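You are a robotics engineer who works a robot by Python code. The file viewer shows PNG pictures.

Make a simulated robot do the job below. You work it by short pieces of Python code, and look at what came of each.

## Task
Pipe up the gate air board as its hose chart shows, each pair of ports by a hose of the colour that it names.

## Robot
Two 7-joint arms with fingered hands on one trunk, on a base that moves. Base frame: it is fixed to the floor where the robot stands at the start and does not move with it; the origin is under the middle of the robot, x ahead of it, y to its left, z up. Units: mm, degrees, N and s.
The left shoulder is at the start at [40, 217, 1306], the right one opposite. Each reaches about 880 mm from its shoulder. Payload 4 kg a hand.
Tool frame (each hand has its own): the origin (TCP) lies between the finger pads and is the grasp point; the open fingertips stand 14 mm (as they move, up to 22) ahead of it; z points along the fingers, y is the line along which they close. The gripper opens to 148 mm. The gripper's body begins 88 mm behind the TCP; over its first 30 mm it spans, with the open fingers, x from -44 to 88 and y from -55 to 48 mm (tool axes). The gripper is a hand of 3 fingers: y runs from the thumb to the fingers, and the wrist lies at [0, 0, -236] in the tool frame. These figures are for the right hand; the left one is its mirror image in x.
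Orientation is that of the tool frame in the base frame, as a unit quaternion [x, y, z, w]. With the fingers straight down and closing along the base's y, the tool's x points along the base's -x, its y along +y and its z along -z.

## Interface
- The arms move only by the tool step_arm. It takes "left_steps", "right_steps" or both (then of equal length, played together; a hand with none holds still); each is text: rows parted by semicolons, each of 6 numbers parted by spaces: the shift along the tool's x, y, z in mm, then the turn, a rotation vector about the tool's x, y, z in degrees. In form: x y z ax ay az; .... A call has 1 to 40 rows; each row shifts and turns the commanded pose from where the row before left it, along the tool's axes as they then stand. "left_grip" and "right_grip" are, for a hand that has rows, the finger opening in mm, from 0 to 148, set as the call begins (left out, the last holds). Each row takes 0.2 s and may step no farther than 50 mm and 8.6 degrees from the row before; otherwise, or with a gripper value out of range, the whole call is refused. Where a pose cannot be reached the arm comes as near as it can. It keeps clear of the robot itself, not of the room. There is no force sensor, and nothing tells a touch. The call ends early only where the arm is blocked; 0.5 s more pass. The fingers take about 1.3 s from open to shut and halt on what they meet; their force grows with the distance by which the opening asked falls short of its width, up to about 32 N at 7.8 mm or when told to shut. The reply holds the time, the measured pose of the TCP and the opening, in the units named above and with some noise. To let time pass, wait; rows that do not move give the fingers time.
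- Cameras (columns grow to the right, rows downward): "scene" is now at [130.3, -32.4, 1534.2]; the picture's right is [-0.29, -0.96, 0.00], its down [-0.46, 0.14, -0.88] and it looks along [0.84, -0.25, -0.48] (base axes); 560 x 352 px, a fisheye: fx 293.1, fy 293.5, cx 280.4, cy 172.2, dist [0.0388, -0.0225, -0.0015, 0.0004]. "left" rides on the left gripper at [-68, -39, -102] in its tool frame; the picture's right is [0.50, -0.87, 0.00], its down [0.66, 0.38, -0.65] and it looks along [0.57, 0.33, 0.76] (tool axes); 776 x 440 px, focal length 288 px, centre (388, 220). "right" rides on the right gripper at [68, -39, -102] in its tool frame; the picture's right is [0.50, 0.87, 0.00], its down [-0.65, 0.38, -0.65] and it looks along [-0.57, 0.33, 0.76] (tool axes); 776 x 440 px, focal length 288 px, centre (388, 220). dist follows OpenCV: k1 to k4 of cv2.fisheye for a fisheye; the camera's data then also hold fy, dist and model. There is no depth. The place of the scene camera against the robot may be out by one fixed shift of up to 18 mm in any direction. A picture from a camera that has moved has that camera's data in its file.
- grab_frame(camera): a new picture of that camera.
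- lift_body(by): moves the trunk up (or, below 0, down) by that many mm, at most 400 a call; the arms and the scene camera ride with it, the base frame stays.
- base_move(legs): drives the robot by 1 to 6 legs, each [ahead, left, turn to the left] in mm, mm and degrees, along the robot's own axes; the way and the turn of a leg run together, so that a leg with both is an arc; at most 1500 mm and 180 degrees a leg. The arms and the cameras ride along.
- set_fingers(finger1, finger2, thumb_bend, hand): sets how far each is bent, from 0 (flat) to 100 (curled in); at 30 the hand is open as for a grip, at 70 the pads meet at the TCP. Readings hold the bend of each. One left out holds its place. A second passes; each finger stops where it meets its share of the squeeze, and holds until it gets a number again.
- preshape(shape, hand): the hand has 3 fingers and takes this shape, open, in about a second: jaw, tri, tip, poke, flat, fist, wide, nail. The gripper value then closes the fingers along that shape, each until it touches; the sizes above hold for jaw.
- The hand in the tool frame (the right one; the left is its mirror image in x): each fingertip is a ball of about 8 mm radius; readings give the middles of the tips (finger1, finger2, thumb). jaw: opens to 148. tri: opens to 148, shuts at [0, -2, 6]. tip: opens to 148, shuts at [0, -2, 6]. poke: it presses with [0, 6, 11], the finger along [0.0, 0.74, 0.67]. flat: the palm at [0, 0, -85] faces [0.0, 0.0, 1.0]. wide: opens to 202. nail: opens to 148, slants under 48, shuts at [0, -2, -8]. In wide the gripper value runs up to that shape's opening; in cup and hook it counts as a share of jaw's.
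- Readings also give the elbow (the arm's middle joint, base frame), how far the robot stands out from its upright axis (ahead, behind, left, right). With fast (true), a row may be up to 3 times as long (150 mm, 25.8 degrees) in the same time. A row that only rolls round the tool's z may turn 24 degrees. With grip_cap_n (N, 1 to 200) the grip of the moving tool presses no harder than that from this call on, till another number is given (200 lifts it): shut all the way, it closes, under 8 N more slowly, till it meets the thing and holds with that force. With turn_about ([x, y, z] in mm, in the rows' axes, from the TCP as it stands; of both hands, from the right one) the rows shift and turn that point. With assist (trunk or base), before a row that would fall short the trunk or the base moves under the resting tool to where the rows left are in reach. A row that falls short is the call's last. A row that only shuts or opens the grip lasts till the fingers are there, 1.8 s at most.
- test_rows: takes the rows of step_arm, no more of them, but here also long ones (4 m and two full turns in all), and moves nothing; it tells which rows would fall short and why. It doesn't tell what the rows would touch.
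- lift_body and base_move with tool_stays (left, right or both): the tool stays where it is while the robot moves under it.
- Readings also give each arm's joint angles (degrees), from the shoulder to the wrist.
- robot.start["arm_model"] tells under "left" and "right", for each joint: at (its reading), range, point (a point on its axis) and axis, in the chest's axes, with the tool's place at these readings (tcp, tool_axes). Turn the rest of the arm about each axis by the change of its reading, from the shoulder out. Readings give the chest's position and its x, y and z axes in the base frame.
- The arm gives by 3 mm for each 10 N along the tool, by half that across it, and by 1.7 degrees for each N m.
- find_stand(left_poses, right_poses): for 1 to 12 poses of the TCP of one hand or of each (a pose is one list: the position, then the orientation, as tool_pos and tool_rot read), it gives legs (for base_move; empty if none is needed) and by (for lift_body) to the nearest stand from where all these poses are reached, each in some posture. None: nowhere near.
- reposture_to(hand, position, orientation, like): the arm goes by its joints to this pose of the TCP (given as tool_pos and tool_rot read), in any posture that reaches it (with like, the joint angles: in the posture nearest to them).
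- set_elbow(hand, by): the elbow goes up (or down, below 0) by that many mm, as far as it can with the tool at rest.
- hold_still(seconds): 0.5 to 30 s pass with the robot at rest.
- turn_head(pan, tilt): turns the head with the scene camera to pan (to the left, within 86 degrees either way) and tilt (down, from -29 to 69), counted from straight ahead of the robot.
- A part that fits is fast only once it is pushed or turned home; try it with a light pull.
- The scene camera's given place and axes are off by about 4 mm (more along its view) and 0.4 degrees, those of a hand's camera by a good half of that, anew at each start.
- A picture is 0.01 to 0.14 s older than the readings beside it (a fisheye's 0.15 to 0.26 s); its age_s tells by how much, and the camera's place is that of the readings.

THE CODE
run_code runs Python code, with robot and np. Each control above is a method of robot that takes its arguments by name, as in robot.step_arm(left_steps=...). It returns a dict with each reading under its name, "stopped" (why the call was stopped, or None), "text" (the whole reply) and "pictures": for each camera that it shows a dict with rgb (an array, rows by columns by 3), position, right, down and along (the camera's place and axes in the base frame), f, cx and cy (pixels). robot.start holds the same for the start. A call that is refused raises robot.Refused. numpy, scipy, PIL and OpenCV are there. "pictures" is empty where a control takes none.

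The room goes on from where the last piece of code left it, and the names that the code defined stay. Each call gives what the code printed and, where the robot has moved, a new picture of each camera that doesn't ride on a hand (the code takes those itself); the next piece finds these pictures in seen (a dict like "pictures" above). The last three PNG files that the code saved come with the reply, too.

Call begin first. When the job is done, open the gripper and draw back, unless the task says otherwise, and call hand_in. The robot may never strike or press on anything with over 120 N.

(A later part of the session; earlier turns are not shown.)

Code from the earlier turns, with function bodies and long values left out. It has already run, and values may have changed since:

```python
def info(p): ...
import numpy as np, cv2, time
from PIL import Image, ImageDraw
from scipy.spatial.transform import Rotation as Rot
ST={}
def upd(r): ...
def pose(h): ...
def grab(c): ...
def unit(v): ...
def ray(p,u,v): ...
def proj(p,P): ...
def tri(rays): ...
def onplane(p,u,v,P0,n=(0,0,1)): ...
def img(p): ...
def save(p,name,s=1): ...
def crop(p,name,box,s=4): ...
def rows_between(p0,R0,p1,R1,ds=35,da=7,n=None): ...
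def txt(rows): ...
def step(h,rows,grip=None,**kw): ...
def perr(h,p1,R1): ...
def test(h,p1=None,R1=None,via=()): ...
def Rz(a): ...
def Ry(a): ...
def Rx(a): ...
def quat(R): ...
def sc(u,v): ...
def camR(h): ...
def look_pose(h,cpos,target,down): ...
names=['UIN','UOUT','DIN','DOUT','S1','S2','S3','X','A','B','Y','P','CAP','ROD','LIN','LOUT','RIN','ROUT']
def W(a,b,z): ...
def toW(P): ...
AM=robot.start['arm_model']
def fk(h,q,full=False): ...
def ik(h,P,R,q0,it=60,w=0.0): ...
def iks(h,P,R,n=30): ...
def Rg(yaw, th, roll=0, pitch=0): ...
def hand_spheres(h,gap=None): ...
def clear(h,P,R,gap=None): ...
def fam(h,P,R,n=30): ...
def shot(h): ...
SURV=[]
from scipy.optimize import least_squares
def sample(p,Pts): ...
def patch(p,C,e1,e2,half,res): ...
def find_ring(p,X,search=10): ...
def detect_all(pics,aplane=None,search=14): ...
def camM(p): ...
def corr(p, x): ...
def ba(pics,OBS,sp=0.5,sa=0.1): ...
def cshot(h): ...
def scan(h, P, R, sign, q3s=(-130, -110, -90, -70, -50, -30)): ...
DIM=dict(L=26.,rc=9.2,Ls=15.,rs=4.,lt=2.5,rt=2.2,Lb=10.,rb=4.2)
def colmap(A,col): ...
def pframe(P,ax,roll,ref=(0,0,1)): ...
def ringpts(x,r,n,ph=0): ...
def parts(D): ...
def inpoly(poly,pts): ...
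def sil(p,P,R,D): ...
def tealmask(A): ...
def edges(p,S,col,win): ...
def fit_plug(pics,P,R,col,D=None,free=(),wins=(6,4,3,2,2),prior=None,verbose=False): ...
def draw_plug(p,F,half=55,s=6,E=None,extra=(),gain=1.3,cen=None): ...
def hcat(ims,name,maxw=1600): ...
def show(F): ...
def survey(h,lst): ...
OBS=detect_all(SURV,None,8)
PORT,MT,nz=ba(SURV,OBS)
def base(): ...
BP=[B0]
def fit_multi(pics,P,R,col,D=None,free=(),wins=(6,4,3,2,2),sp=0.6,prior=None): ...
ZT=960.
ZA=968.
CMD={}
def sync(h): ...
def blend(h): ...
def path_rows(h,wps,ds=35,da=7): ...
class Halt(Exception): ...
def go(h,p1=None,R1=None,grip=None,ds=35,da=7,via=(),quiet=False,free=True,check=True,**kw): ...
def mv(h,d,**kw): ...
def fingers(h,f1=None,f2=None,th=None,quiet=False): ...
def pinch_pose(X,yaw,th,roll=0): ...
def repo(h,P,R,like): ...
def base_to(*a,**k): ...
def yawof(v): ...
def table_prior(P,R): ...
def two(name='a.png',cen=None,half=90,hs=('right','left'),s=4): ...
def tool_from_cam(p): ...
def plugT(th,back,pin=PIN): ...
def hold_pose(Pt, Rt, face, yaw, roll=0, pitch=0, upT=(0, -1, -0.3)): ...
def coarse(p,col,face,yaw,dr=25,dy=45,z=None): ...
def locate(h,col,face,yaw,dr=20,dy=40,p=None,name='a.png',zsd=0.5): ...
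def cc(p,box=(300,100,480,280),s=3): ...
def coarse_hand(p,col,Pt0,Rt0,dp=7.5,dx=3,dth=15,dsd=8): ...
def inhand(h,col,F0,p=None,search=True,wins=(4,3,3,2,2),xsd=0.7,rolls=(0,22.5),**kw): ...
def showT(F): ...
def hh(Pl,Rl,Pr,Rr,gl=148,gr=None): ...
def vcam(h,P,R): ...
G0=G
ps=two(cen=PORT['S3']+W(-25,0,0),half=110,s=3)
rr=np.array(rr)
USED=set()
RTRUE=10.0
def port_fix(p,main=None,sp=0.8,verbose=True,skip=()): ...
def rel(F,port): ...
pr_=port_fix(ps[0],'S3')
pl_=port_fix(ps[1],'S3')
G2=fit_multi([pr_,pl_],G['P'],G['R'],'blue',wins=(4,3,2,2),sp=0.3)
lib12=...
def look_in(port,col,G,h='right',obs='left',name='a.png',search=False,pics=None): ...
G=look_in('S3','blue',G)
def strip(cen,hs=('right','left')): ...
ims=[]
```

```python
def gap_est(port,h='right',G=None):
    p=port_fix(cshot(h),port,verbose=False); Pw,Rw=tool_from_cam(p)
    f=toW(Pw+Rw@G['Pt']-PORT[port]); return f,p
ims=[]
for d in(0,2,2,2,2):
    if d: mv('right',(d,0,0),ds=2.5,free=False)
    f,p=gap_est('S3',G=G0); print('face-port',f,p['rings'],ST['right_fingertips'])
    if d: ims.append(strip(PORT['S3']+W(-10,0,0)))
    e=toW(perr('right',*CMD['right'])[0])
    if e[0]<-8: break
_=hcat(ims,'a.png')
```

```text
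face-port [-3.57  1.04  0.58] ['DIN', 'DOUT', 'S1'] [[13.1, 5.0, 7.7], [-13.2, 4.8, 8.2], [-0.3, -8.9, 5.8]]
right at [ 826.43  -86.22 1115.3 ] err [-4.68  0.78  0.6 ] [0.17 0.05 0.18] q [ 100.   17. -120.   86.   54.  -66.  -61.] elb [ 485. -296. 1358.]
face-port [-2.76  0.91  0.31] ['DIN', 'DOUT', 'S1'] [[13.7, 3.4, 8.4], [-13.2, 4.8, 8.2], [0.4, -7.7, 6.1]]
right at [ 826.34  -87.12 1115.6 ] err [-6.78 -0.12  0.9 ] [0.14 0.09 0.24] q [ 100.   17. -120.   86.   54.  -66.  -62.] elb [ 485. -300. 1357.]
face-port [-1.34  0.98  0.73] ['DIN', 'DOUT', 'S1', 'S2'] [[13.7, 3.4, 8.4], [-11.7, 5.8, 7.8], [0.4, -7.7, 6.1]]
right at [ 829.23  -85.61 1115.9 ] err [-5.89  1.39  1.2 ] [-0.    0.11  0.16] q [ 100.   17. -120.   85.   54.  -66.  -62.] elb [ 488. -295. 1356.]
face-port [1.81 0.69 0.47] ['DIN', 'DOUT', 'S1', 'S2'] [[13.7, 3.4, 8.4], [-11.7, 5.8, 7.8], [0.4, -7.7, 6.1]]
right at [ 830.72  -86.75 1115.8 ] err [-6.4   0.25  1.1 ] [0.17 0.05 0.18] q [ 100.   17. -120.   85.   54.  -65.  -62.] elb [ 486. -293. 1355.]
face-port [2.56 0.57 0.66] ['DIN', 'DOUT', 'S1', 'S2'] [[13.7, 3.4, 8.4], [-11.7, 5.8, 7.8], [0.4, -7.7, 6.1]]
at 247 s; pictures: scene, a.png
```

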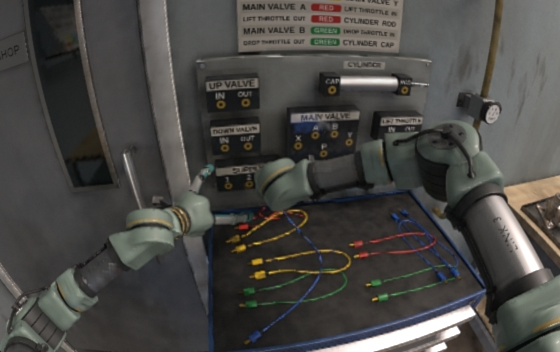

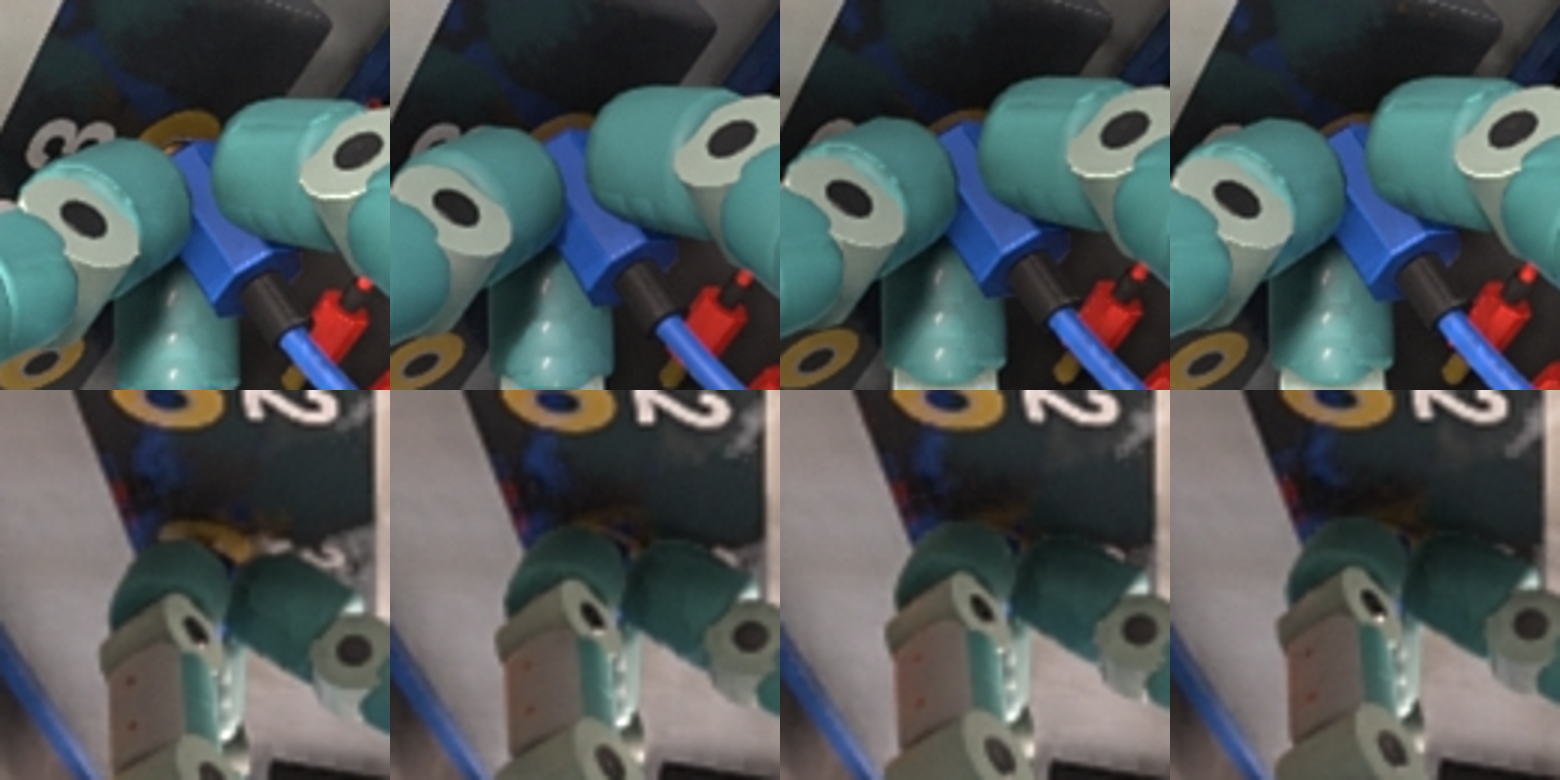

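```python
ims=[]
for d in(2,-10,-3,-3):
    mv('right',(d,0,0),ds=2.5,free=False)
    f,p=gap_est('S3',G=G0); print('face-port',f,p['rings'],ST['right_fingertips'])
    ims.append(strip(PORT['S3']+W(-10,0,0)))
_=hcat(ims,'a.png')
```

```text
right at [ 831.38  -86.07 1116.3 ] err [-7.74  0.93  1.6 ] [0.15 0.23 0.25] q [ 100.   17. -120.   84.   54.  -65.  -63.] elb [ 486. -293. 1355.]
face-port [3.14 0.59 1.41] ['DIN', 'DOUT', 'S1', 'S2'] [[13.7, 6.1, 8.3], [-12.2, 6.3, 7.8], [0.5, -6.3, 6.1]]
right at [ 829.76  -86.44 1114.8 ] err [0.65 0.56 0.1 ] [ 0.03 -0.19  0.2 ] q [ 100.   17. -120.   86.   54.  -66.  -61.] elb [ 485. -295. 1356.]
face-port [1.19 0.19 0.49] ['DIN', 'DOUT', 'S1', 'S2'] [[14.1, 4.5, 7.0], [-12.8, 5.1, 9.0], [0.9, -9.0, 7.0]]
right at [ 828.87  -85.83 1114.  ] err [ 2.76  1.17 -0.7 ] [ 0.03 -0.26  0.02] q [ 100.   18. -119.   87.   53.  -67.  -61.] elb [ 482. -300. 1356.]
face-port [ 0.08 -0.17 -0.12] ['DIN', 'DOUT', 'S1', 'S2'] [[14.1, 4.5, 7.0], [-13.4, 3.7, 8.0], [0.9, -9.0, 7.0]]
right at [ 827.57  -86.16 1114.1 ] err [ 4.46  0.84 -0.6 ] [ 0.03 -0.26  0.02] q [ 100.   18. -119.   88.   53.  -68.  -60.] elb [ 482. -298. 1354.]
face-port [-1.1  -0.44 -0.71] ['DIN', 'DOUT', 'S1', 'S2'] [[14.2, 2.9, 7.5], [-13.0, 2.9, 8.1], [0.0, -8.9, 8.0]]
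at 256 s; pictures: scene, a.png
```

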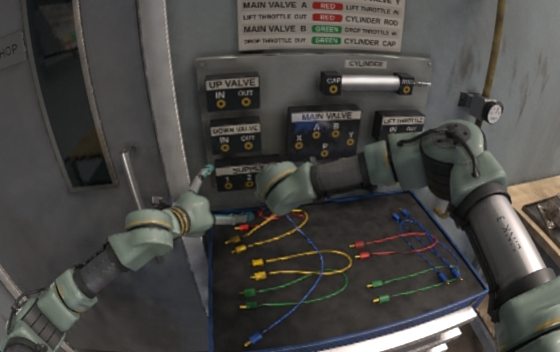

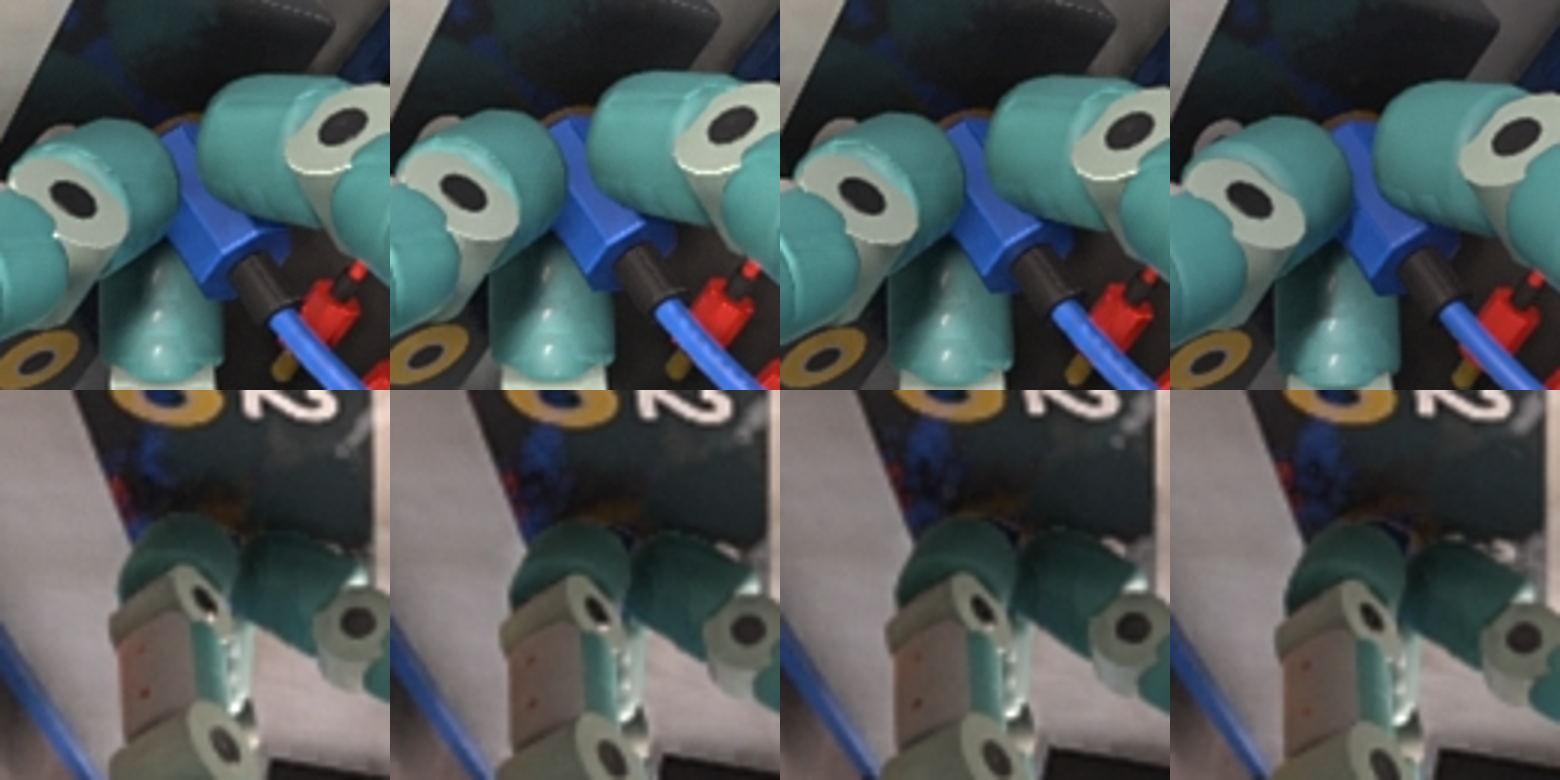

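```python
mv('right',(5,0,0),ds=2.5,free=False)
fingers('right',61,61,69)
mv('right',(-6,0,6),ds=4,free=False)
mv('right',(-25,0,16),ds=10)
fingers('right',58,58,55)
USED.add('S3')
def seat(port,col,h='right',obs=None,name='a.png'):
    ims=[]
    for hh_ in([h,obs] if obs else [h]):
        p=port_fix(cshot(hh_),None,verbose=False); best=None
        for ro in(0,15,30):
            P,R=pframe(PORT[port]-W(0.5,0,0),W(1,0,0),ro)
            pr=lambda P,R: np.r_[toW(P-PORT[port])[1:]/0.15,toW(R[:,0])[1:]*57.3/1.0]
            F=fit_multi([p],P,R,col,D=dict(DIM,Ls=0.2,lt=0.1),wins=(4,3,2,2),sp=0.01,prior=pr)
            if F and(best is None or F['n']*F['inl']>best['n']*best['inl']): best=F
        if best: print('  seat',port,hh_,toW(best['P']-PORT[port]),'n',best['n'],'med %.2f'%best['med'],p['rings'])
        else: best=dict(P=P,R=R,D=dict(DIM,Ls=0.2,lt=0.1),E=[None])
        ims.append(draw_plug(p,best,50,6,None)); 
    if name: hcat(ims,name)
    return ims
_=seat('S3','blue',obs='left')
```

```text
right at [ 827.73  -86.4  1114.5 ] err [-0.39  0.6  -0.2 ] [ 0.09 -0.09 -0.05] q [ 100.   18. -119.   87.   54.  -67.  -61.] elb [ 481. -298. 1357.]
right bend [61.0, 61.0, 69.0] tips [[22.0, 8.6, 9.6], [-22.3, 9.1, 8.4], [0.4, -12.3, 7.8]]
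right at [ 822.47  -87.51 1119.7 ] err [ 0.35 -0.51 -1.  ] [ 0.03 -0.19  0.2 ] q [ 101.   18. -119.   89.   54.  -68.  -60.] elb [ 481. -302. 1360.]
right at [ 796.13  -87.18 1136.3 ] err [-0.98 -0.18 -0.4 ] [ 0.11 -0.13  0.25] q [ 104.   20. -119.   96.   56.  -73.  -57.] elb [ 476. -313. 1378.]
right bend [57.0, 57.0, 55.0] tips [[26.9, 16.2, 5.8], [-26.6, 16.4, 6.1], [0.6, -35.1, 5.8]]
  seat S3 right [-1.22 -0.29 -0.16] n 57 med 0.14 ['S1', 'S2']
  seat S3 left [-0.85  0.02 -0.08] n 31 med 0.12 ['S1', 'S2']
at 262 s; pictures: scene, a.png
```

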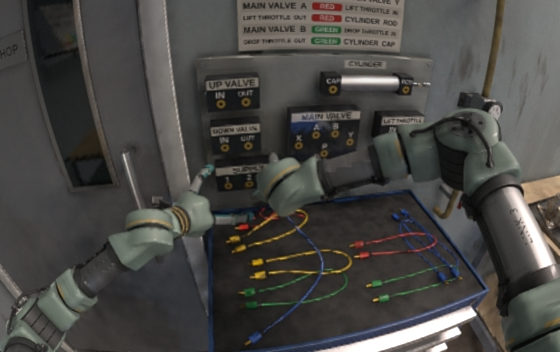

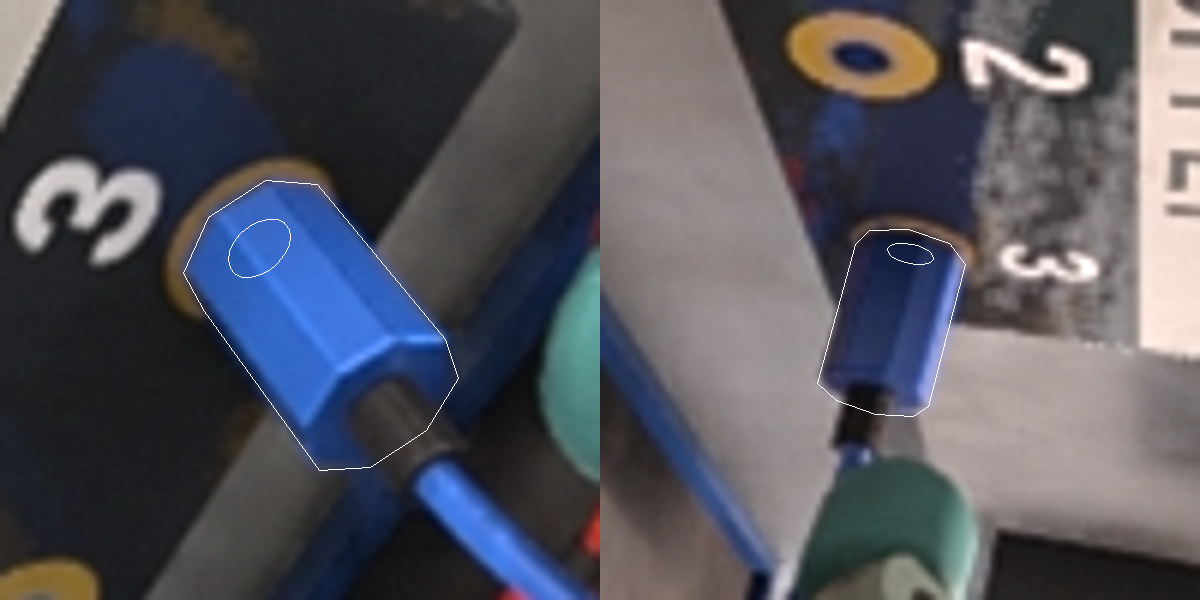

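```python
R=CMD['right'][1]
X=PORT['S3']+W(-25-10,0,0)      # finger centres behind the body's rear face
fingers('right',61,61,68)
P=X-R@np.array([0,7,6.])
go('right',P+[0,0,10],R,ds=10)
go('right',P,R,ds=5)
fingers('right',67,67)
ims=[strip(PORT['S3']+W(-15,0,0))]
for d in(7,4,3):
    mv('right',(d,0,0),ds=2.5,free=False); print(ST['right_fingertips'])
    ims.append(strip(PORT['S3']+W(-15,0,0)))
    if toW(perr('right',*CMD['right'])[0])[0]<-10: break
_=hcat(ims,'b.png')
mv('right',(-14,0,0),ds=5,free=False)
fingers('right',60,60,60)
mv('right',(-12,0,22),ds=10)
_=seat('S3','blue',obs='left')
```

```text
right bend [61.0, 61.0, 68.0] tips [[20.3, 11.5, 6.7], [-20.9, 12.2, 6.4], [0.6, -12.2, 6.5]]
right at [ 812.62  -85.25 1123.  ] err [ 0.42  1.04 -0.77] [-0.07  0.03  0.01] q [ 102.   19. -119.   91.   55.  -70.  -59.] elb [ 481. -300. 1364.]
right at [ 813.03  -86.67 1113.1 ] err [ 0.83 -0.38 -0.67] [ 0.02 -0.1  -0.02] q [ 100.   19. -119.   91.   53.  -70.  -58.] elb [ 481. -304. 1361.]
right bend [67.0, 67.0, 68.0] tips [[12.2, 7.1, 5.6], [-12.3, 6.9, 5.8], [0.6, -12.2, 6.5]]
right at [ 818.25  -86.69 1114.  ] err [-1.12 -0.32  0.36] [-0.01 -0.03  0.05] q [ 100.   18. -119.   89.   54.  -69.  -59.] elb [ 484. -301. 1352.]
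[[12.2, 7.1, 5.6], [-11.2, 7.0, 6.3], [0.6, -12.2, 6.5]]
right at [ 823.32  -85.95 1113.1 ] err [-0.05  0.42 -0.54] [0.06 0.03 0.09] q [ 100.   18. -119.   88.   53.  -68.  -60.] elb [ 486. -300. 1353.]
[[16.2, 9.0, 6.2], [-12.1, 12.3, 5.8], [0.6, -12.2, 6.5]]
right at [ 824.41  -86.6  1113.9 ] err [-1.96 -0.23  0.26] [-0.03  0.15  0.12] q [ 100.   18. -119.   87.   53.  -67.  -61.] elb [ 487. -300. 1352.]
[[13.0, 10.4, 6.5], [-13.8, 8.1, 6.7], [0.6, -12.2, 6.5]]
right at [ 813.24  -87.13 1113.5 ] err [ 0.87 -0.76 -0.14] [-0.06 -0.07  0.12] q [ 100.   19. -119.   91.   53.  -70.  -58.] elb [ 481. -307. 1357.]
right bend [60.0, 60.0, 60.0] tips [[22.1, 14.1, 5.8], [-22.5, 13.8, 6.3], [-0.7, -27.7, 5.9]]
right at [ 801.85  -85.36 1133.8 ] err [ 1.48  1.01 -1.84] [-0.01 -0.03  0.05] q [ 103.   19. -120.   95.   56.  -72.  -57.] elb [ 476. -309. 1377.]
  seat S3 right [-1.28  0.07  0.03] n 59 med 0.13 ['DIN', 'DOUT', 'S1', 'S2']
  seat S3 left [-0.65 -0.02  0.06] n 34 med 0.21 ['S1', 'S2']
at 278 s; pictures: scene, b.png, a.png
```

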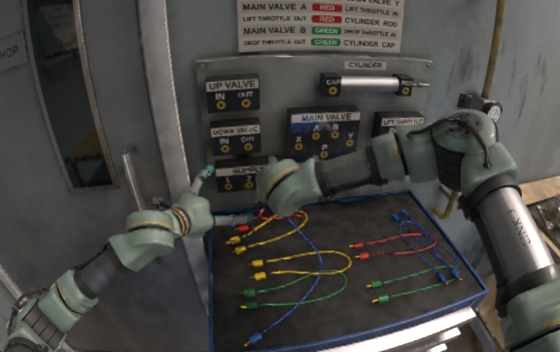

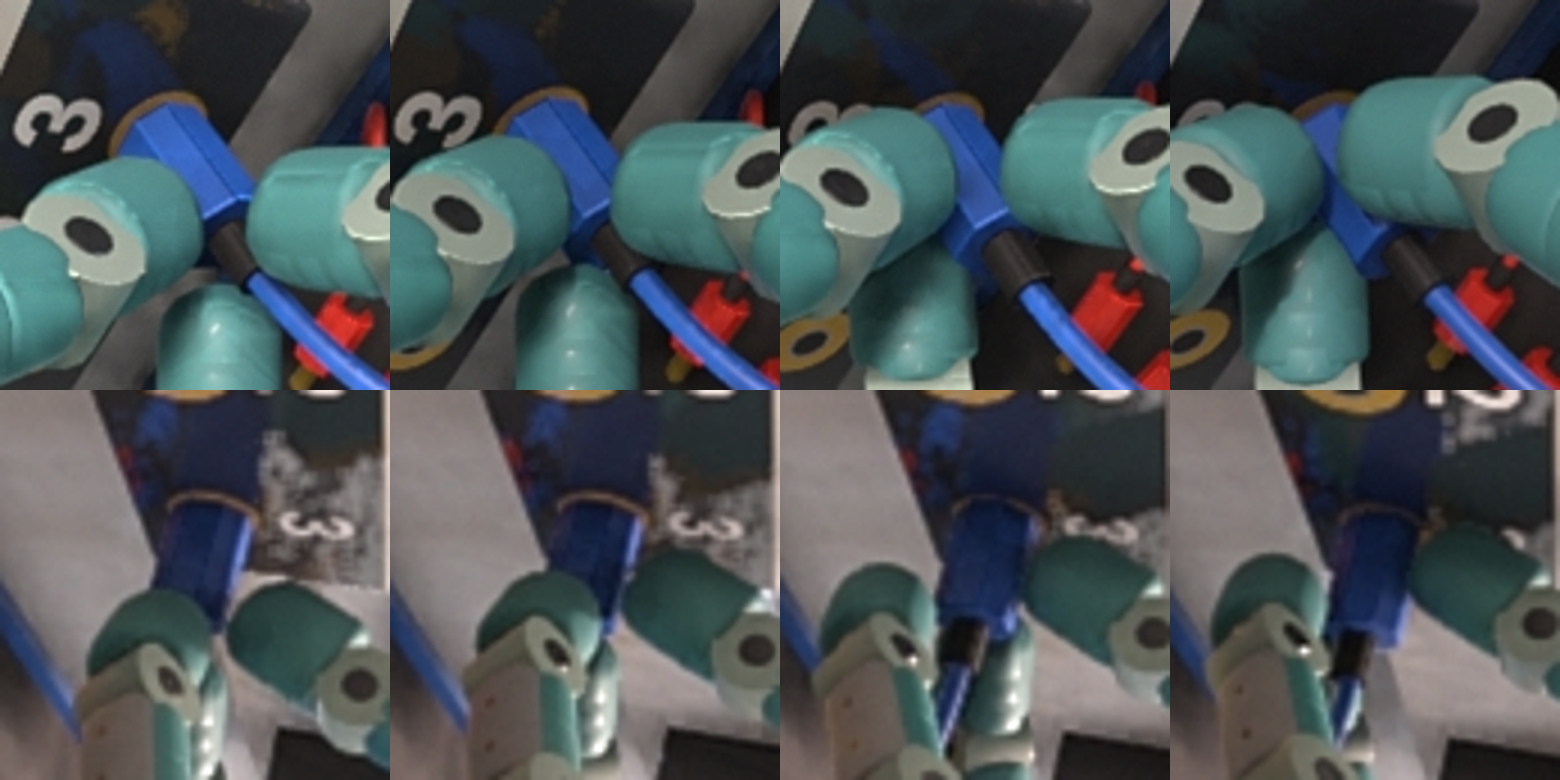

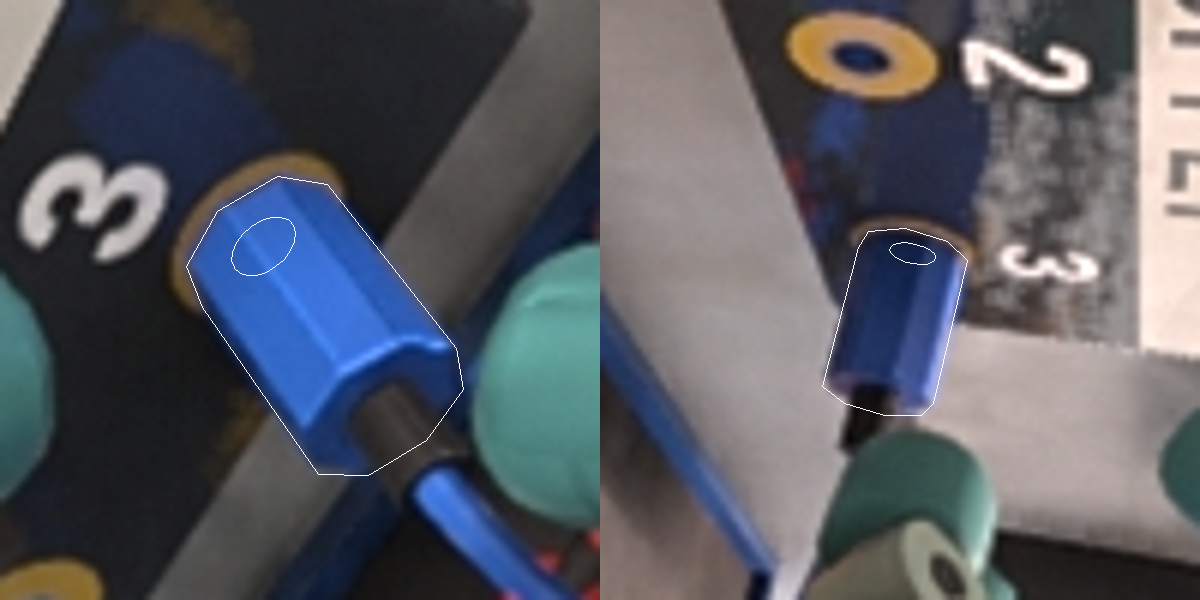

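```python
R=CMD['right'][1]
fingers('right',61,61,66)
X=PORT['S3']+W(-20,0,0)
P=X-R@np.array([0,8,6.])
go('right',P+[0,0,8],R,ds=10)
go('right',P,R,ds=5)
fingers('right',72,72)
def strip2(cen):
    ims=[]
    for h in('right','left'):
        p=port_fix(cshot(h),None,verbose=False); c=proj(p,cen); hf=36 if h=='right' else 22
        ims.append(img(p).transform((390,390),Image.EXTENT,(c[0]-hf,c[1]-hf,c[0]+hf,c[1]+hf),Image.BICUBIC).point(lambda v:min(255,int(v*1.5))))
    M=Image.new('RGB',(390,780))
    for i,im in enumerate(ims): M.paste(im,(0,390*i))
    return M
ims=[strip2(PORT['S3'])]
for d in(8,4,-12):
    mv('right',(d,0,0),ds=3,free=False); print(ST['right_fingertips'])
    ims.append(strip2(PORT['S3']))
_=hcat(ims,'b.png')
fingers('right',60,60)
mv('right',(-6,0,6),ds=4,free=False)
mv('right',(-20,0,16),ds=10)
fingers('right',58,58,55)
_=seat('S3','blue',obs='left')
```

```text
right bend [61.0, 61.0, 66.0] tips [[22.1, 11.9, 6.3], [-22.0, 12.2, 6.1], [-0.3, -15.7, 5.8]]
right at [ 827.88  -87.56 1123.1 ] err [ 0.15 -1.26  0.48] [ 0.05 -0.1   0.07] q [ 101.   18. -119.   87.   54.  -67.  -61.] elb [ 483. -298. 1363.]
right at [ 826.77  -86.09 1116.1 ] err [-0.96  0.21  1.48] [ 0.01 -0.14  0.15] q [ 100.   17. -120.   87.   53.  -67.  -60.] elb [ 484. -302. 1357.]
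right bend [65.0, 66.0, 68.0] tips [[13.8, 4.9, 7.8], [-13.9, 4.9, 7.5], [-0.4, -12.7, 6.7]]
right at [ 829.31  -85.72 1114.2 ] err [-6.23  0.53 -0.71] [0.11 0.42 0.05] q [ 100.   17. -120.   85.   54.  -65.  -62.] elb [ 485. -292. 1355.]
[[14.8, 7.6, 8.6], [-11.5, 6.3, 6.7], [0.3, -12.9, 5.1]]
right at [ 831.03  -85.79 1113.1 ] err [-8.51  0.47 -1.81] [0.15 0.53 0.16] q [ 100.   16. -120.   84.   54.  -65.  -63.] elb [ 489. -293. 1357.]
[[15.2, 6.3, 8.7], [-10.6, 3.7, 7.0], [0.1, -15.0, 2.1]]
right at [ 828.3  -85.2 1111.8] err [ 0.76  1.06 -3.11] [-0.09  0.26  0.04] q [ 100.   17. -119.   87.   54.  -67.  -61.] elb [ 487. -297. 1357.]
[[14.6, 4.5, 7.5], [-11.7, 1.4, 7.1], [-0.1, -13.5, 5.4]]
right bend [60.0, 61.0, 65.0] tips [[23.5, 10.6, 8.6], [-22.2, 9.3, 9.6], [-0.5, -16.8, 5.8]]
right at [ 821.32  -85.72 1121.3 ] err [-0.22  0.54  0.39] [ 0.06 -0.01 -0.13] q [ 101.   18. -119.   89.   54.  -68.  -60.] elb [ 485. -300. 1363.]
right at [ 801.44  -86.29 1136.5 ] err [-0.1  -0.03 -0.41] [ 0.05  0.1  -0.25] q [ 103.   19. -119.   94.   56.  -73.  -57.] elb [ 480. -308. 1376.]
right bend [57.0, 57.0, 55.0] tips [[27.9, 14.6, 7.7], [-28.3, 16.7, 5.9], [-0.4, -35.4, 6.0]]
  seat S3 right [-0.2  -0.01 -0.05] n 59 med 0.07 ['S1', 'S2']
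  seat S3 left [-0.69 -0.02  0.06] n 34 med 0.10 ['S1', 'S2']
at 296 s; pictures: scene, b.png, a.png
```

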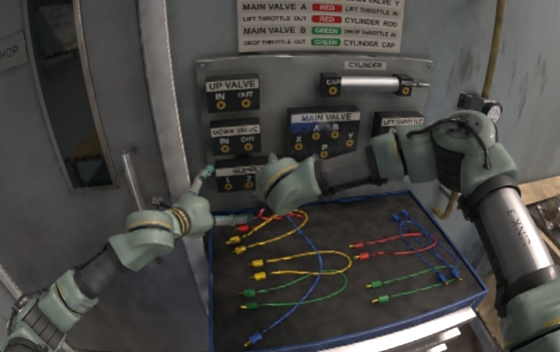

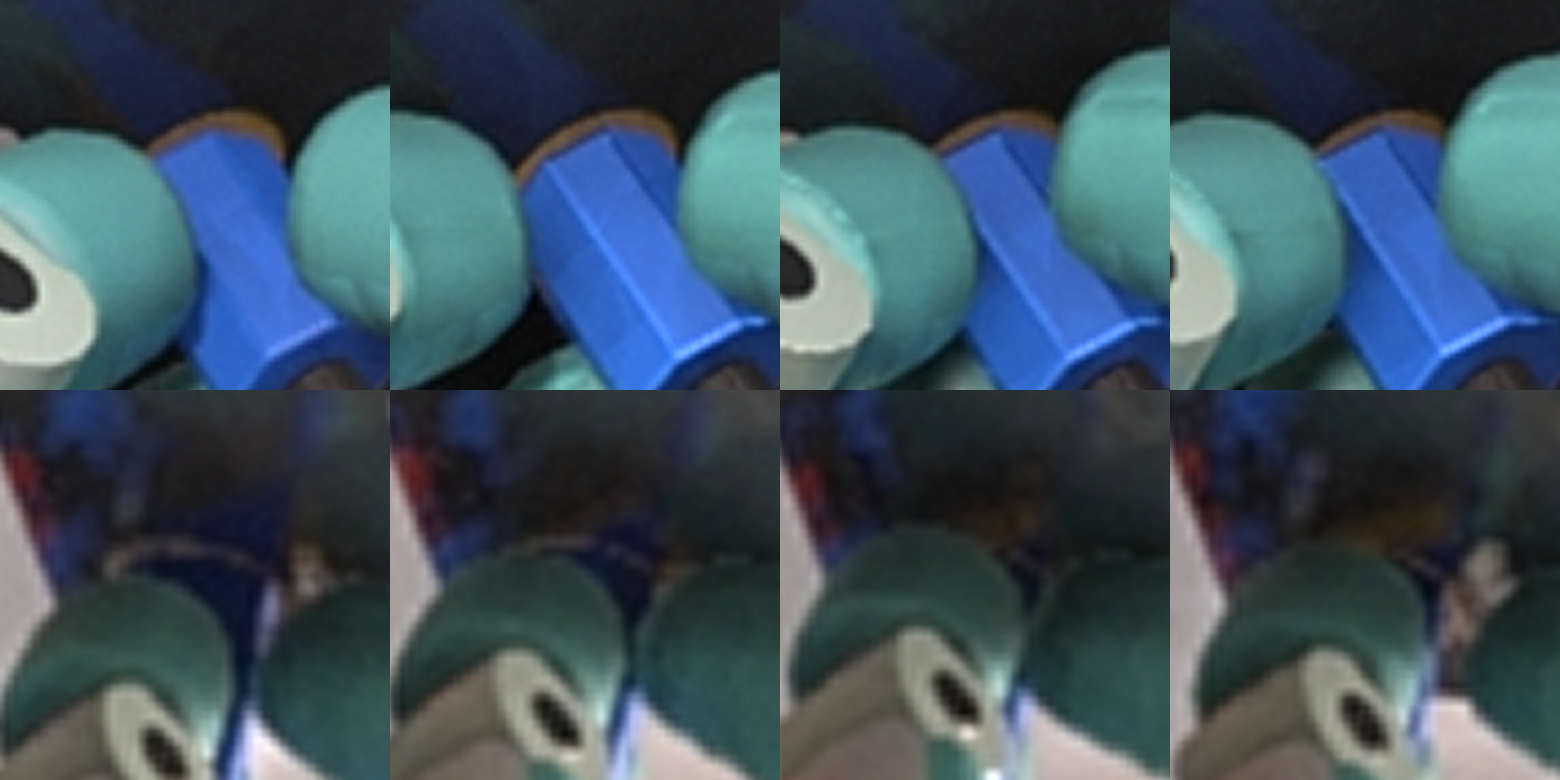

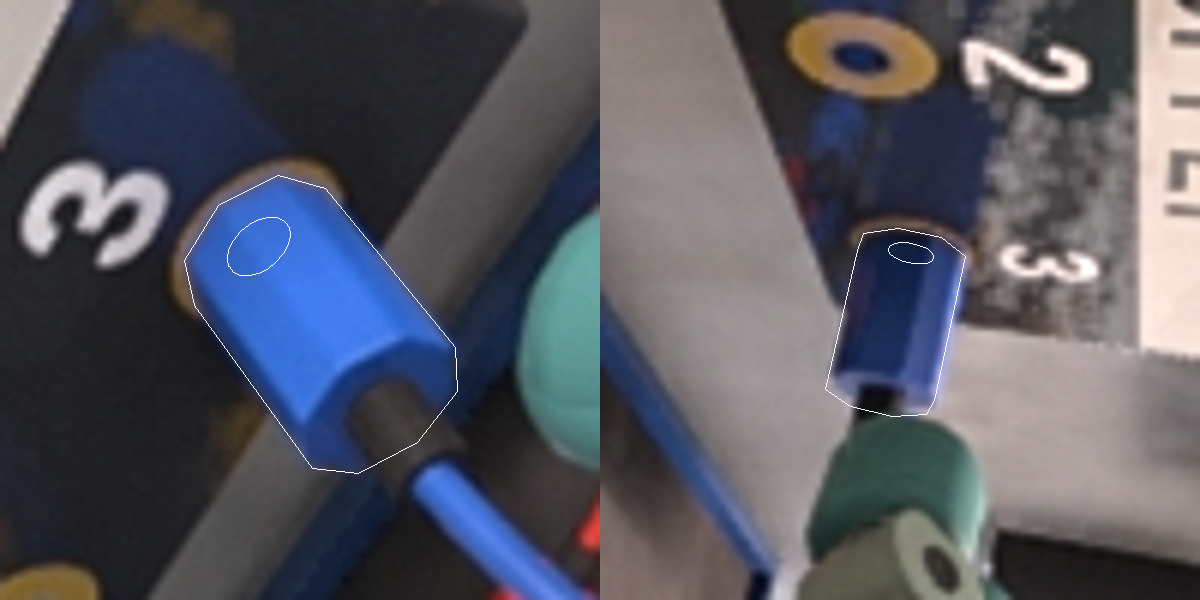

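```python
go('left',W(660,260,1150),Rg(-10,35))
go('right',W(660,-330,1230),Rg(20,45),via=[(W(760,-120,1200),None)])
# calibrate the scene camera's fixed shift from the port rings
def scene_raw(): return grab('scene')
p=scene_raw()
def ring_px(p,X,w=7):
    u,v=proj(p,X); I=np.asarray(p['rgb']).astype(float); Y=np.clip((I[...,0]+I[...,1])/2-I[...,2]-15,0,None)
    for it in range(3):
        u0,v0=int(u),int(v); yy,xx=np.mgrid[v0-w:v0+w+1,u0-w:u0+w+1]; ww=Y[yy,xx]*(np.hypot(xx+.5-u,yy+.5-v)<w)
        if ww.sum()<200: return None
        u,v=(ww*(xx+.5)).sum()/ww.sum(),(ww*(yy+.5)).sum()/ww.sum()
    return np.array([u,v])
ob=[(n,ring_px(p,PORT[n]+W(12,-9,-12))) for n in names if n not in USED]; ob=[(n,u) for n,u in ob if u is not None]
extra=[]
f=least_squares(lambda x:np.r_[np.concatenate([(proj(corr(p,x),PORT[n])-u)/0.3 for n,u in ob]),x[:3]/12,x[3:]/0.4],np.zeros(6),loss='soft_l1')
MS=f.x; print(len(ob),MS,np.abs(f.fun[:-6]).mean()*0.3)
def scene(): return corr(grab('scene'),MS)
def topview(p=None,name='a.png',z=None,a=(440,900),b=(-600,110),res=0.5):
    p=scene() if p is None else p; z=ZA-2 if z is None else z
    A=patch(p,W(np.mean(a),np.mean(b),z),W(0,-1,0),W(-1,0,0),((b[1]-b[0])/2,(a[1]-a[0])/2),res)
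    im=Image.fromarray(np.clip(A*1.4,0,255).astype(np.uint8)); d=ImageDraw.Draw(im)
    for x in range(int(np.ceil(a[0]/50))*50,a[1]+1,50):
        v=(a[1]-x)/res; d.line([0,v,12,v],fill='white'); d.text((14,v-5),str(x),fill='white')
        for y in range(int(np.ceil(b[0]/50))*50,b[1]+1,50):
            u=(b[1]-y)/res; d.line([u-3,v,u+3,v],fill=(200,200,200)); d.line([u,v-3,u,v+3],fill=(200,200,200))
    for y in range(int(np.ceil(b[0]/50))*50,b[1]+1,50):
        u=(b[1]-y)/res; d.text((u-10,2),str(y),fill='white')
    if name: im.save(name)
    return im
_=topview()
```

```text
left at [ 658.71  258.91 1148.7 ] err [-1.29 -1.09 -1.3 ] [-0.17  0.09  0.14] q [ 62.  60. -59. 129.  63. -84. -98.] elb [ 319.  527. 1225.]
right at [ 659.75 -332.02 1230.1 ] err [-0.25 -2.02  0.1 ] [ 0.19  0.   -0.15] q [ 129.   68. -122.  112.  100.  -55. -138.] elb [ 266. -540. 1396.]
16 [-5.79 -1.07 -8.5   0.23 -0.49 -0.18] 0.09096085677861467
at 301 s; pictures: scene, a.png
```

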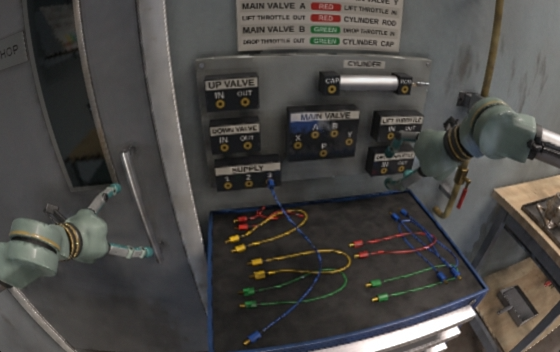

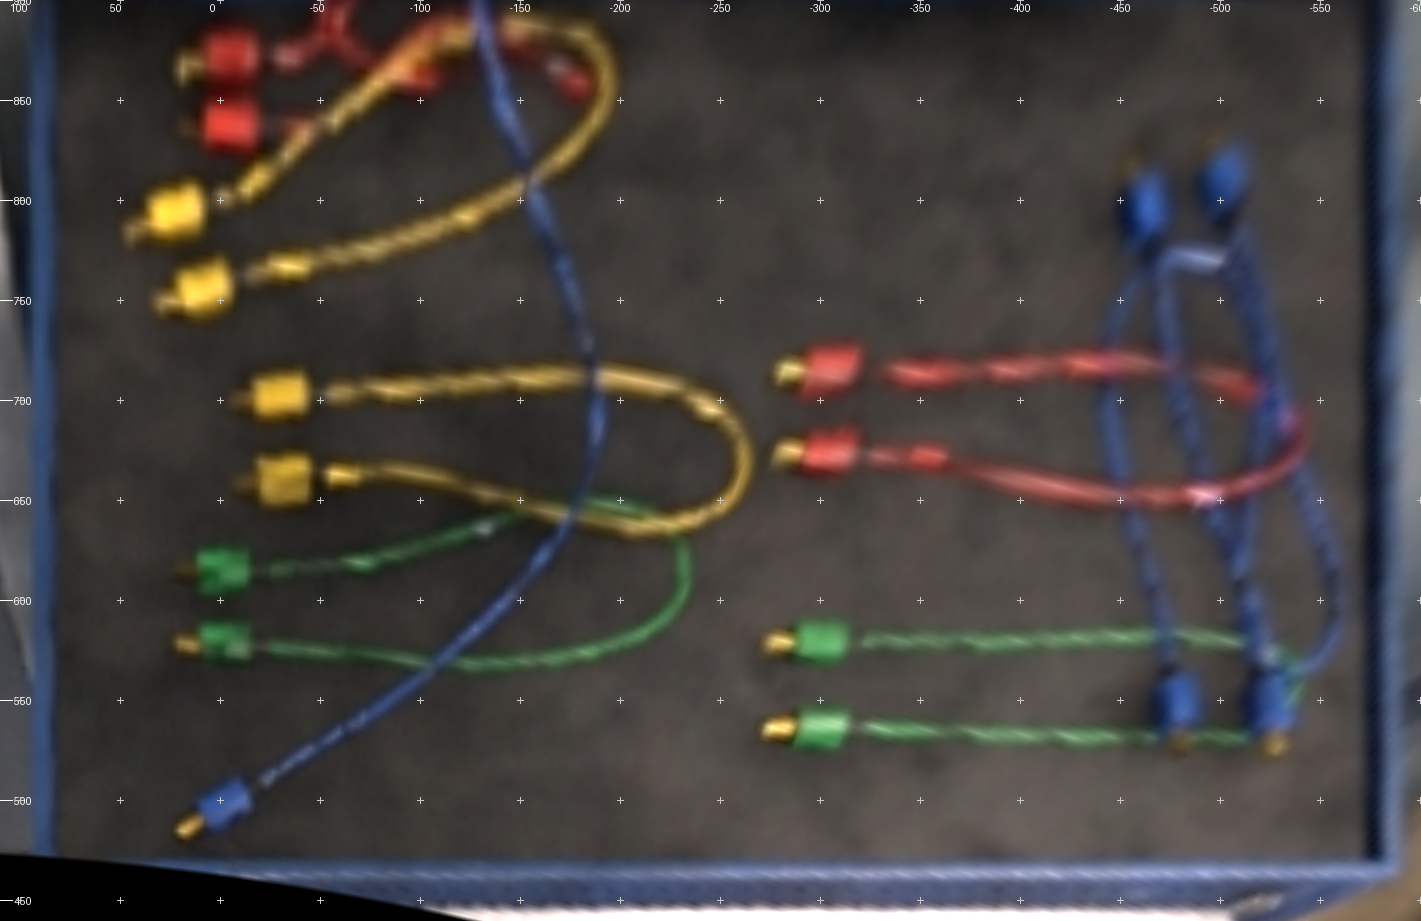

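```python
lib13=r'''
def best_q(h,poses,branch=None,n=24,verbose=False):
    lim=np.array(AM[h]['range']); out=[]
    for q in iks(h,*poses[0],n):
        if branch and q[5]*branch<0: continue
        sc=[]; qq=q
        for k,(P,R) in enumerate(poses):
            if k:
                P0,R0=poses[k-1]; rv=Rot.from_matrix(R0.T@R).as_rotvec()
                for t in(0.33,0.66,1): qq,e=ik(h,P0+(P-P0)*t,R0@Rot.from_rotvec(rv*t).as_matrix(),qq,30)
                if e>1: sc.append(-100); break
            m=np.minimum(qq-lim[:,0],lim[:,1]-qq); el=fk(h,qq,True)[2][3]
            sc.append(min(m[[0,1,2,4,5,6]].min(),45,(el[2]-1100)/3)-0.05*abs(qq[2]+95))
        out.append((min(sc),q))
    out.sort(key=lambda x:-x[0])
    if verbose:
        for s,q in out[:4]: print('   ',round(s),q.round())
    return out[0][1] if out else None
def reach(h,wps):
    return robot.test_rows(**{h+'_steps':txt(path_rows(h,wps,120,20)[0][:40])})['text']
def approach(h,P,R,then=(),high=1150,grip=None,force=False,branch=None):
    # from wherever, to the hover pose (P,R) over the cart
    p0=toW(CMD[h][0]); w=toW(P); z=max(min(p0[2],high+60),w[2]+60)
    wps=[(W(min(w[0],700),w[1],z),R),(P,R)]
    t=reach(h,wps+list(then))
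    if t.startswith('every') and not force:
        return go(h,P,R,via=wps[:1],grip=grip)
    print('  repost:',t[:140])
    Pm=W(np.clip(w[0],540,620),w[1],1200)
    q=best_q(h,[(Pm,R),(P,R)]+list(then),branch,verbose=True)
    if q is None: raise Halt('no posture')
    if p0[0]>680 or p0[2]<1150: go(h,W(min(p0[0],660),p0[1],max(p0[2],1200)),None)
    repo(h,Pm,R,q)
    return go(h,P,R,grip=grip)
def pinch_down(h,F,th,back,dz=0.5):
    X=F['P']-F['R'][:,0]*back; X[2]=ZT+8+dz
    R=Rg(F['yaw'],th); return X-R@np.array([0,11.5,6]),R
def hover(face,yaw,th,back=12,up=35,side=0):
    a=Rz(yaw)@W(1,0,0); X=np.array(face)-a*back+np.cross([0,0,1],a)*side; X[2]=ZT+8+up
    R=Rg(yaw,th); return X-R@np.array([0,11.5,6]),R
'''
open('lib13.py','w').write(lib13); exec(lib13)
face=W(493,9,ZA)
P,R=hover(face,120,75,14,40,8)
approach('right',P,R,then=[hover(face,120,75,14,0),hover(W(525,-90,ZA),95,75,14,0),hover(W(525,-90,ZA),95,35,14,0)],grip=50)
F=locate('right','blue',face,120)
save(F['pic'],'right.png',2)
```

```text
right at [ 488.94    2.74 1016.  ] err [ 0.65  1.59 -0.77] [ 0.01  0.13 -0.21] q [  60.   18.  -62.  111.  123. -129. -170.] elb [ 447. -302. 1143.]
score 1.48 face [490.65   7.21 967.99] yaw 121.4 pitch -0.1 n 83 37 med 0.08 inl 0.96 sd [0.07 0.07 0.16 1.9  0.48 0.27]
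at 307 s; pictures: scene, a.png, right.png
```

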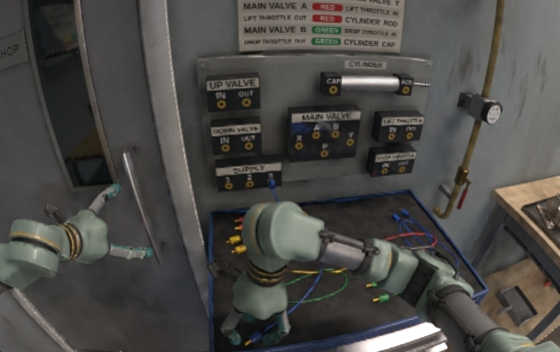

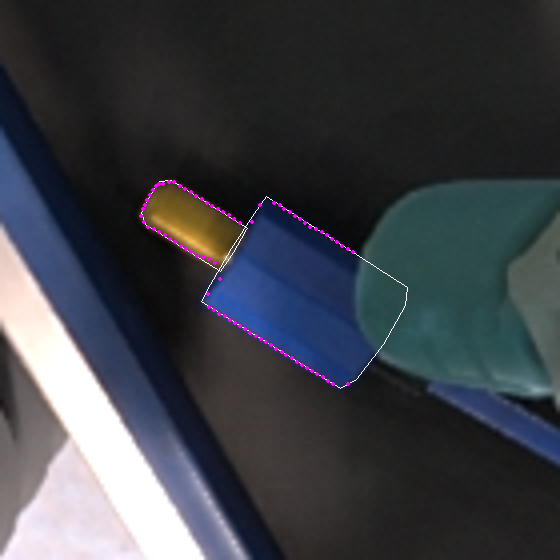

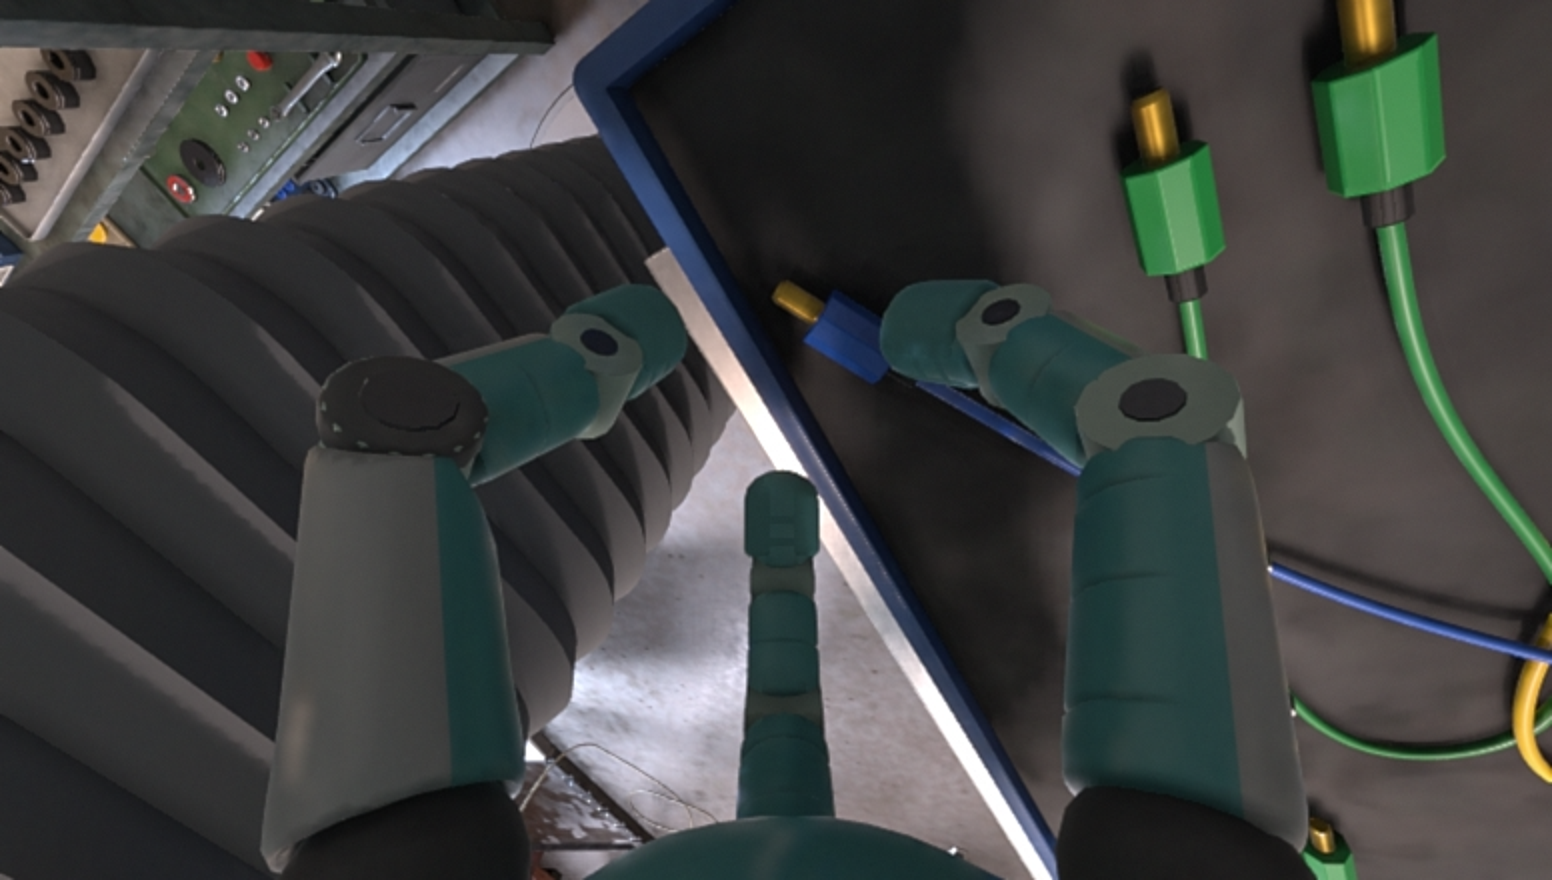

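```python
p=F['pic']
print('rim foot',toW(onplane(p,816/2,415/2,ZT)),toW(onplane(p,634/2,92/2,ZT)))
print('rim corner top',toW(tri([ray(p,606/2,91/2),ray(BP[0],728/2,331/2),ray(BP[2],371,745-440),ray(BP[3],1062-776,789-440)])[0]))
P,R=pinch_down('right',F,78,16,1.0)
fingers('right',62,62,50)
S=hand_spheres('right'); X=toW(S[:,:3]@R.T+P); print(np.c_[X,S[:,3]][[0,1,6,7,12,13]])
```

```text
rim foot [471.14 -25.42 960.  ] [471.44  80.2  960.  ]
rim corner top [466.51  84.81 965.86]
right bend [62.0, 62.0, 50.0] tips [[20.1, 11.2, 6.2], [-20.1, 11.2, 5.8], [0.1, -45.3, 6.3]]
[[516.     3.93 969.     8.5 ]
 [532.57   2.08 980.42   9.5 ]
 [481.98 -16.83 969.     8.5 ]
 [476.04 -32.41 980.42   9.5 ]
 [470.05  40.98 980.81   8.5 ]
 [466.9   46.15 997.89   9.5 ]]
at 307 s; pictures: scene
```

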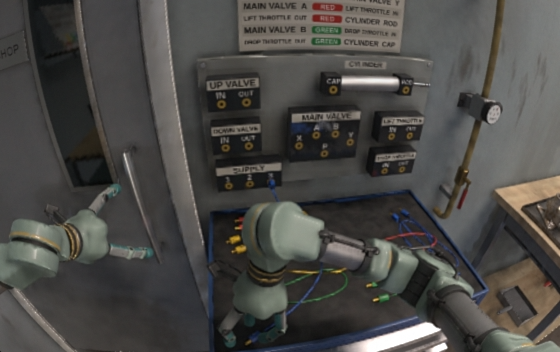

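```python
lib14=r'''
def steep_pick(h,col,F,th=72,back=12,dz=1.0,lift=35,thumb=52):
    P,R=pinch_down(h,F,th,back,dz)
    fingers(h,62,62,thumb,quiet=True)
    go(h,P+[0,0,18],R,ds=12,quiet=True)
    go(h,P,R,ds=6,free=False)
    fingers(h,72,72)
    mv(h,(0,0,lift),ds=9,quiet=True)
    tips=np.array(ST[h+'_fingertips']); 
    if tips[0][0]*tips[1][0]<0 and abs(tips[0][0]-tips[1][0])<19: print('  !! fingers closed on nothing?',tips)
    p,G=inhand(h,col,plugT(th,back,np.array([0,3.5,7.5])),dp=6); showT(G)
    if G: draw_plug(p,G,70,4,G['E'][0]).save('b.png')
    else: save(p,'b.png',1.5); raise Halt('no in-hand fit')
    return G
def set_down(h,col,G,face,yaw,via=(),up=40):
    f=np.array(face,float); f[2]=ZA+1.5
    P,R=hold_pose(G['Pt'],G['Rt'],f,yaw,upT=(0,-0.3,-1))
    go(h,P+[0,0,up],R,via=via,ds=25,da=5)
    p,G2=inhand(h,col,(G['Pt'],G['Rt']),dp=2.5,dx=0); showT(G2)
    if G2 and G2['n']>30: P,R=hold_pose(G2['Pt'],G2['Rt'],f,yaw,upT=(0,-0.3,-1))
    go(h,P,R,ds=10,free=False,quiet=True)
    fingers(h,60,60,quiet=True)
    mv(h,(0,0,35),ds=10,quiet=True)
'''
open('lib14.py','w').write(lib14); exec(lib14)
G=steep_pick('right','blue',F,78,16)
set_down('right','blue',G,W(530,-110,ZA),100)
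F=locate('right','blue',W(530,-110,ZA),100,dy=60)
```

```text
right at [494.     3.37 978.2 ] err [0.22 1.28 0.94] [ 0.2   0.17 -0.12] q [  54.   16.  -61.  108.  118. -134. -172.] elb [ 431. -286. 1108.]
right bend [66.0, 67.0, 52.0] tips [[14.2, 3.6, 8.2], [-13.2, 3.5, 7.3], [-0.3, -40.4, 6.9]]
   in tool: face [-0.53 -7.37 14.33] tip [ -1.1  -20.91  17.82] theta 75.5 side -2.3 pinch [-12.37   1.27   3.77] n 78 44 med 0.20 sd [0.14 0.14 0.33 1.39 0.96 0.27]
right at [ 531.55 -119.47 1022.3 ] err [-0.39  1.08  0.77] [-0.03 -0.13  0.06] q [  56.   35.  -53.  114.  122. -128. -164.] elb [ 405. -403. 1147.]
   in tool: face [-0.4  -7.73 13.87] tip [ -1.3  -21.16  17.72] theta 74.0 side -3.7 pinch [-12.49   1.06   2.36] n 78 45 med 0.19 sd [0.17 0.08 0.31 1.38 1.27 0.29]
score 1.52 face [ 522.14 -113.28  968.  ] yaw 130.6 pitch -0.3 n 84 31 med 0.13 inl 1.00 sd [0.11 0.06 0.16 1.91 0.44 0.26]
at 320 s; pictures: scene, b.png, a.png
```

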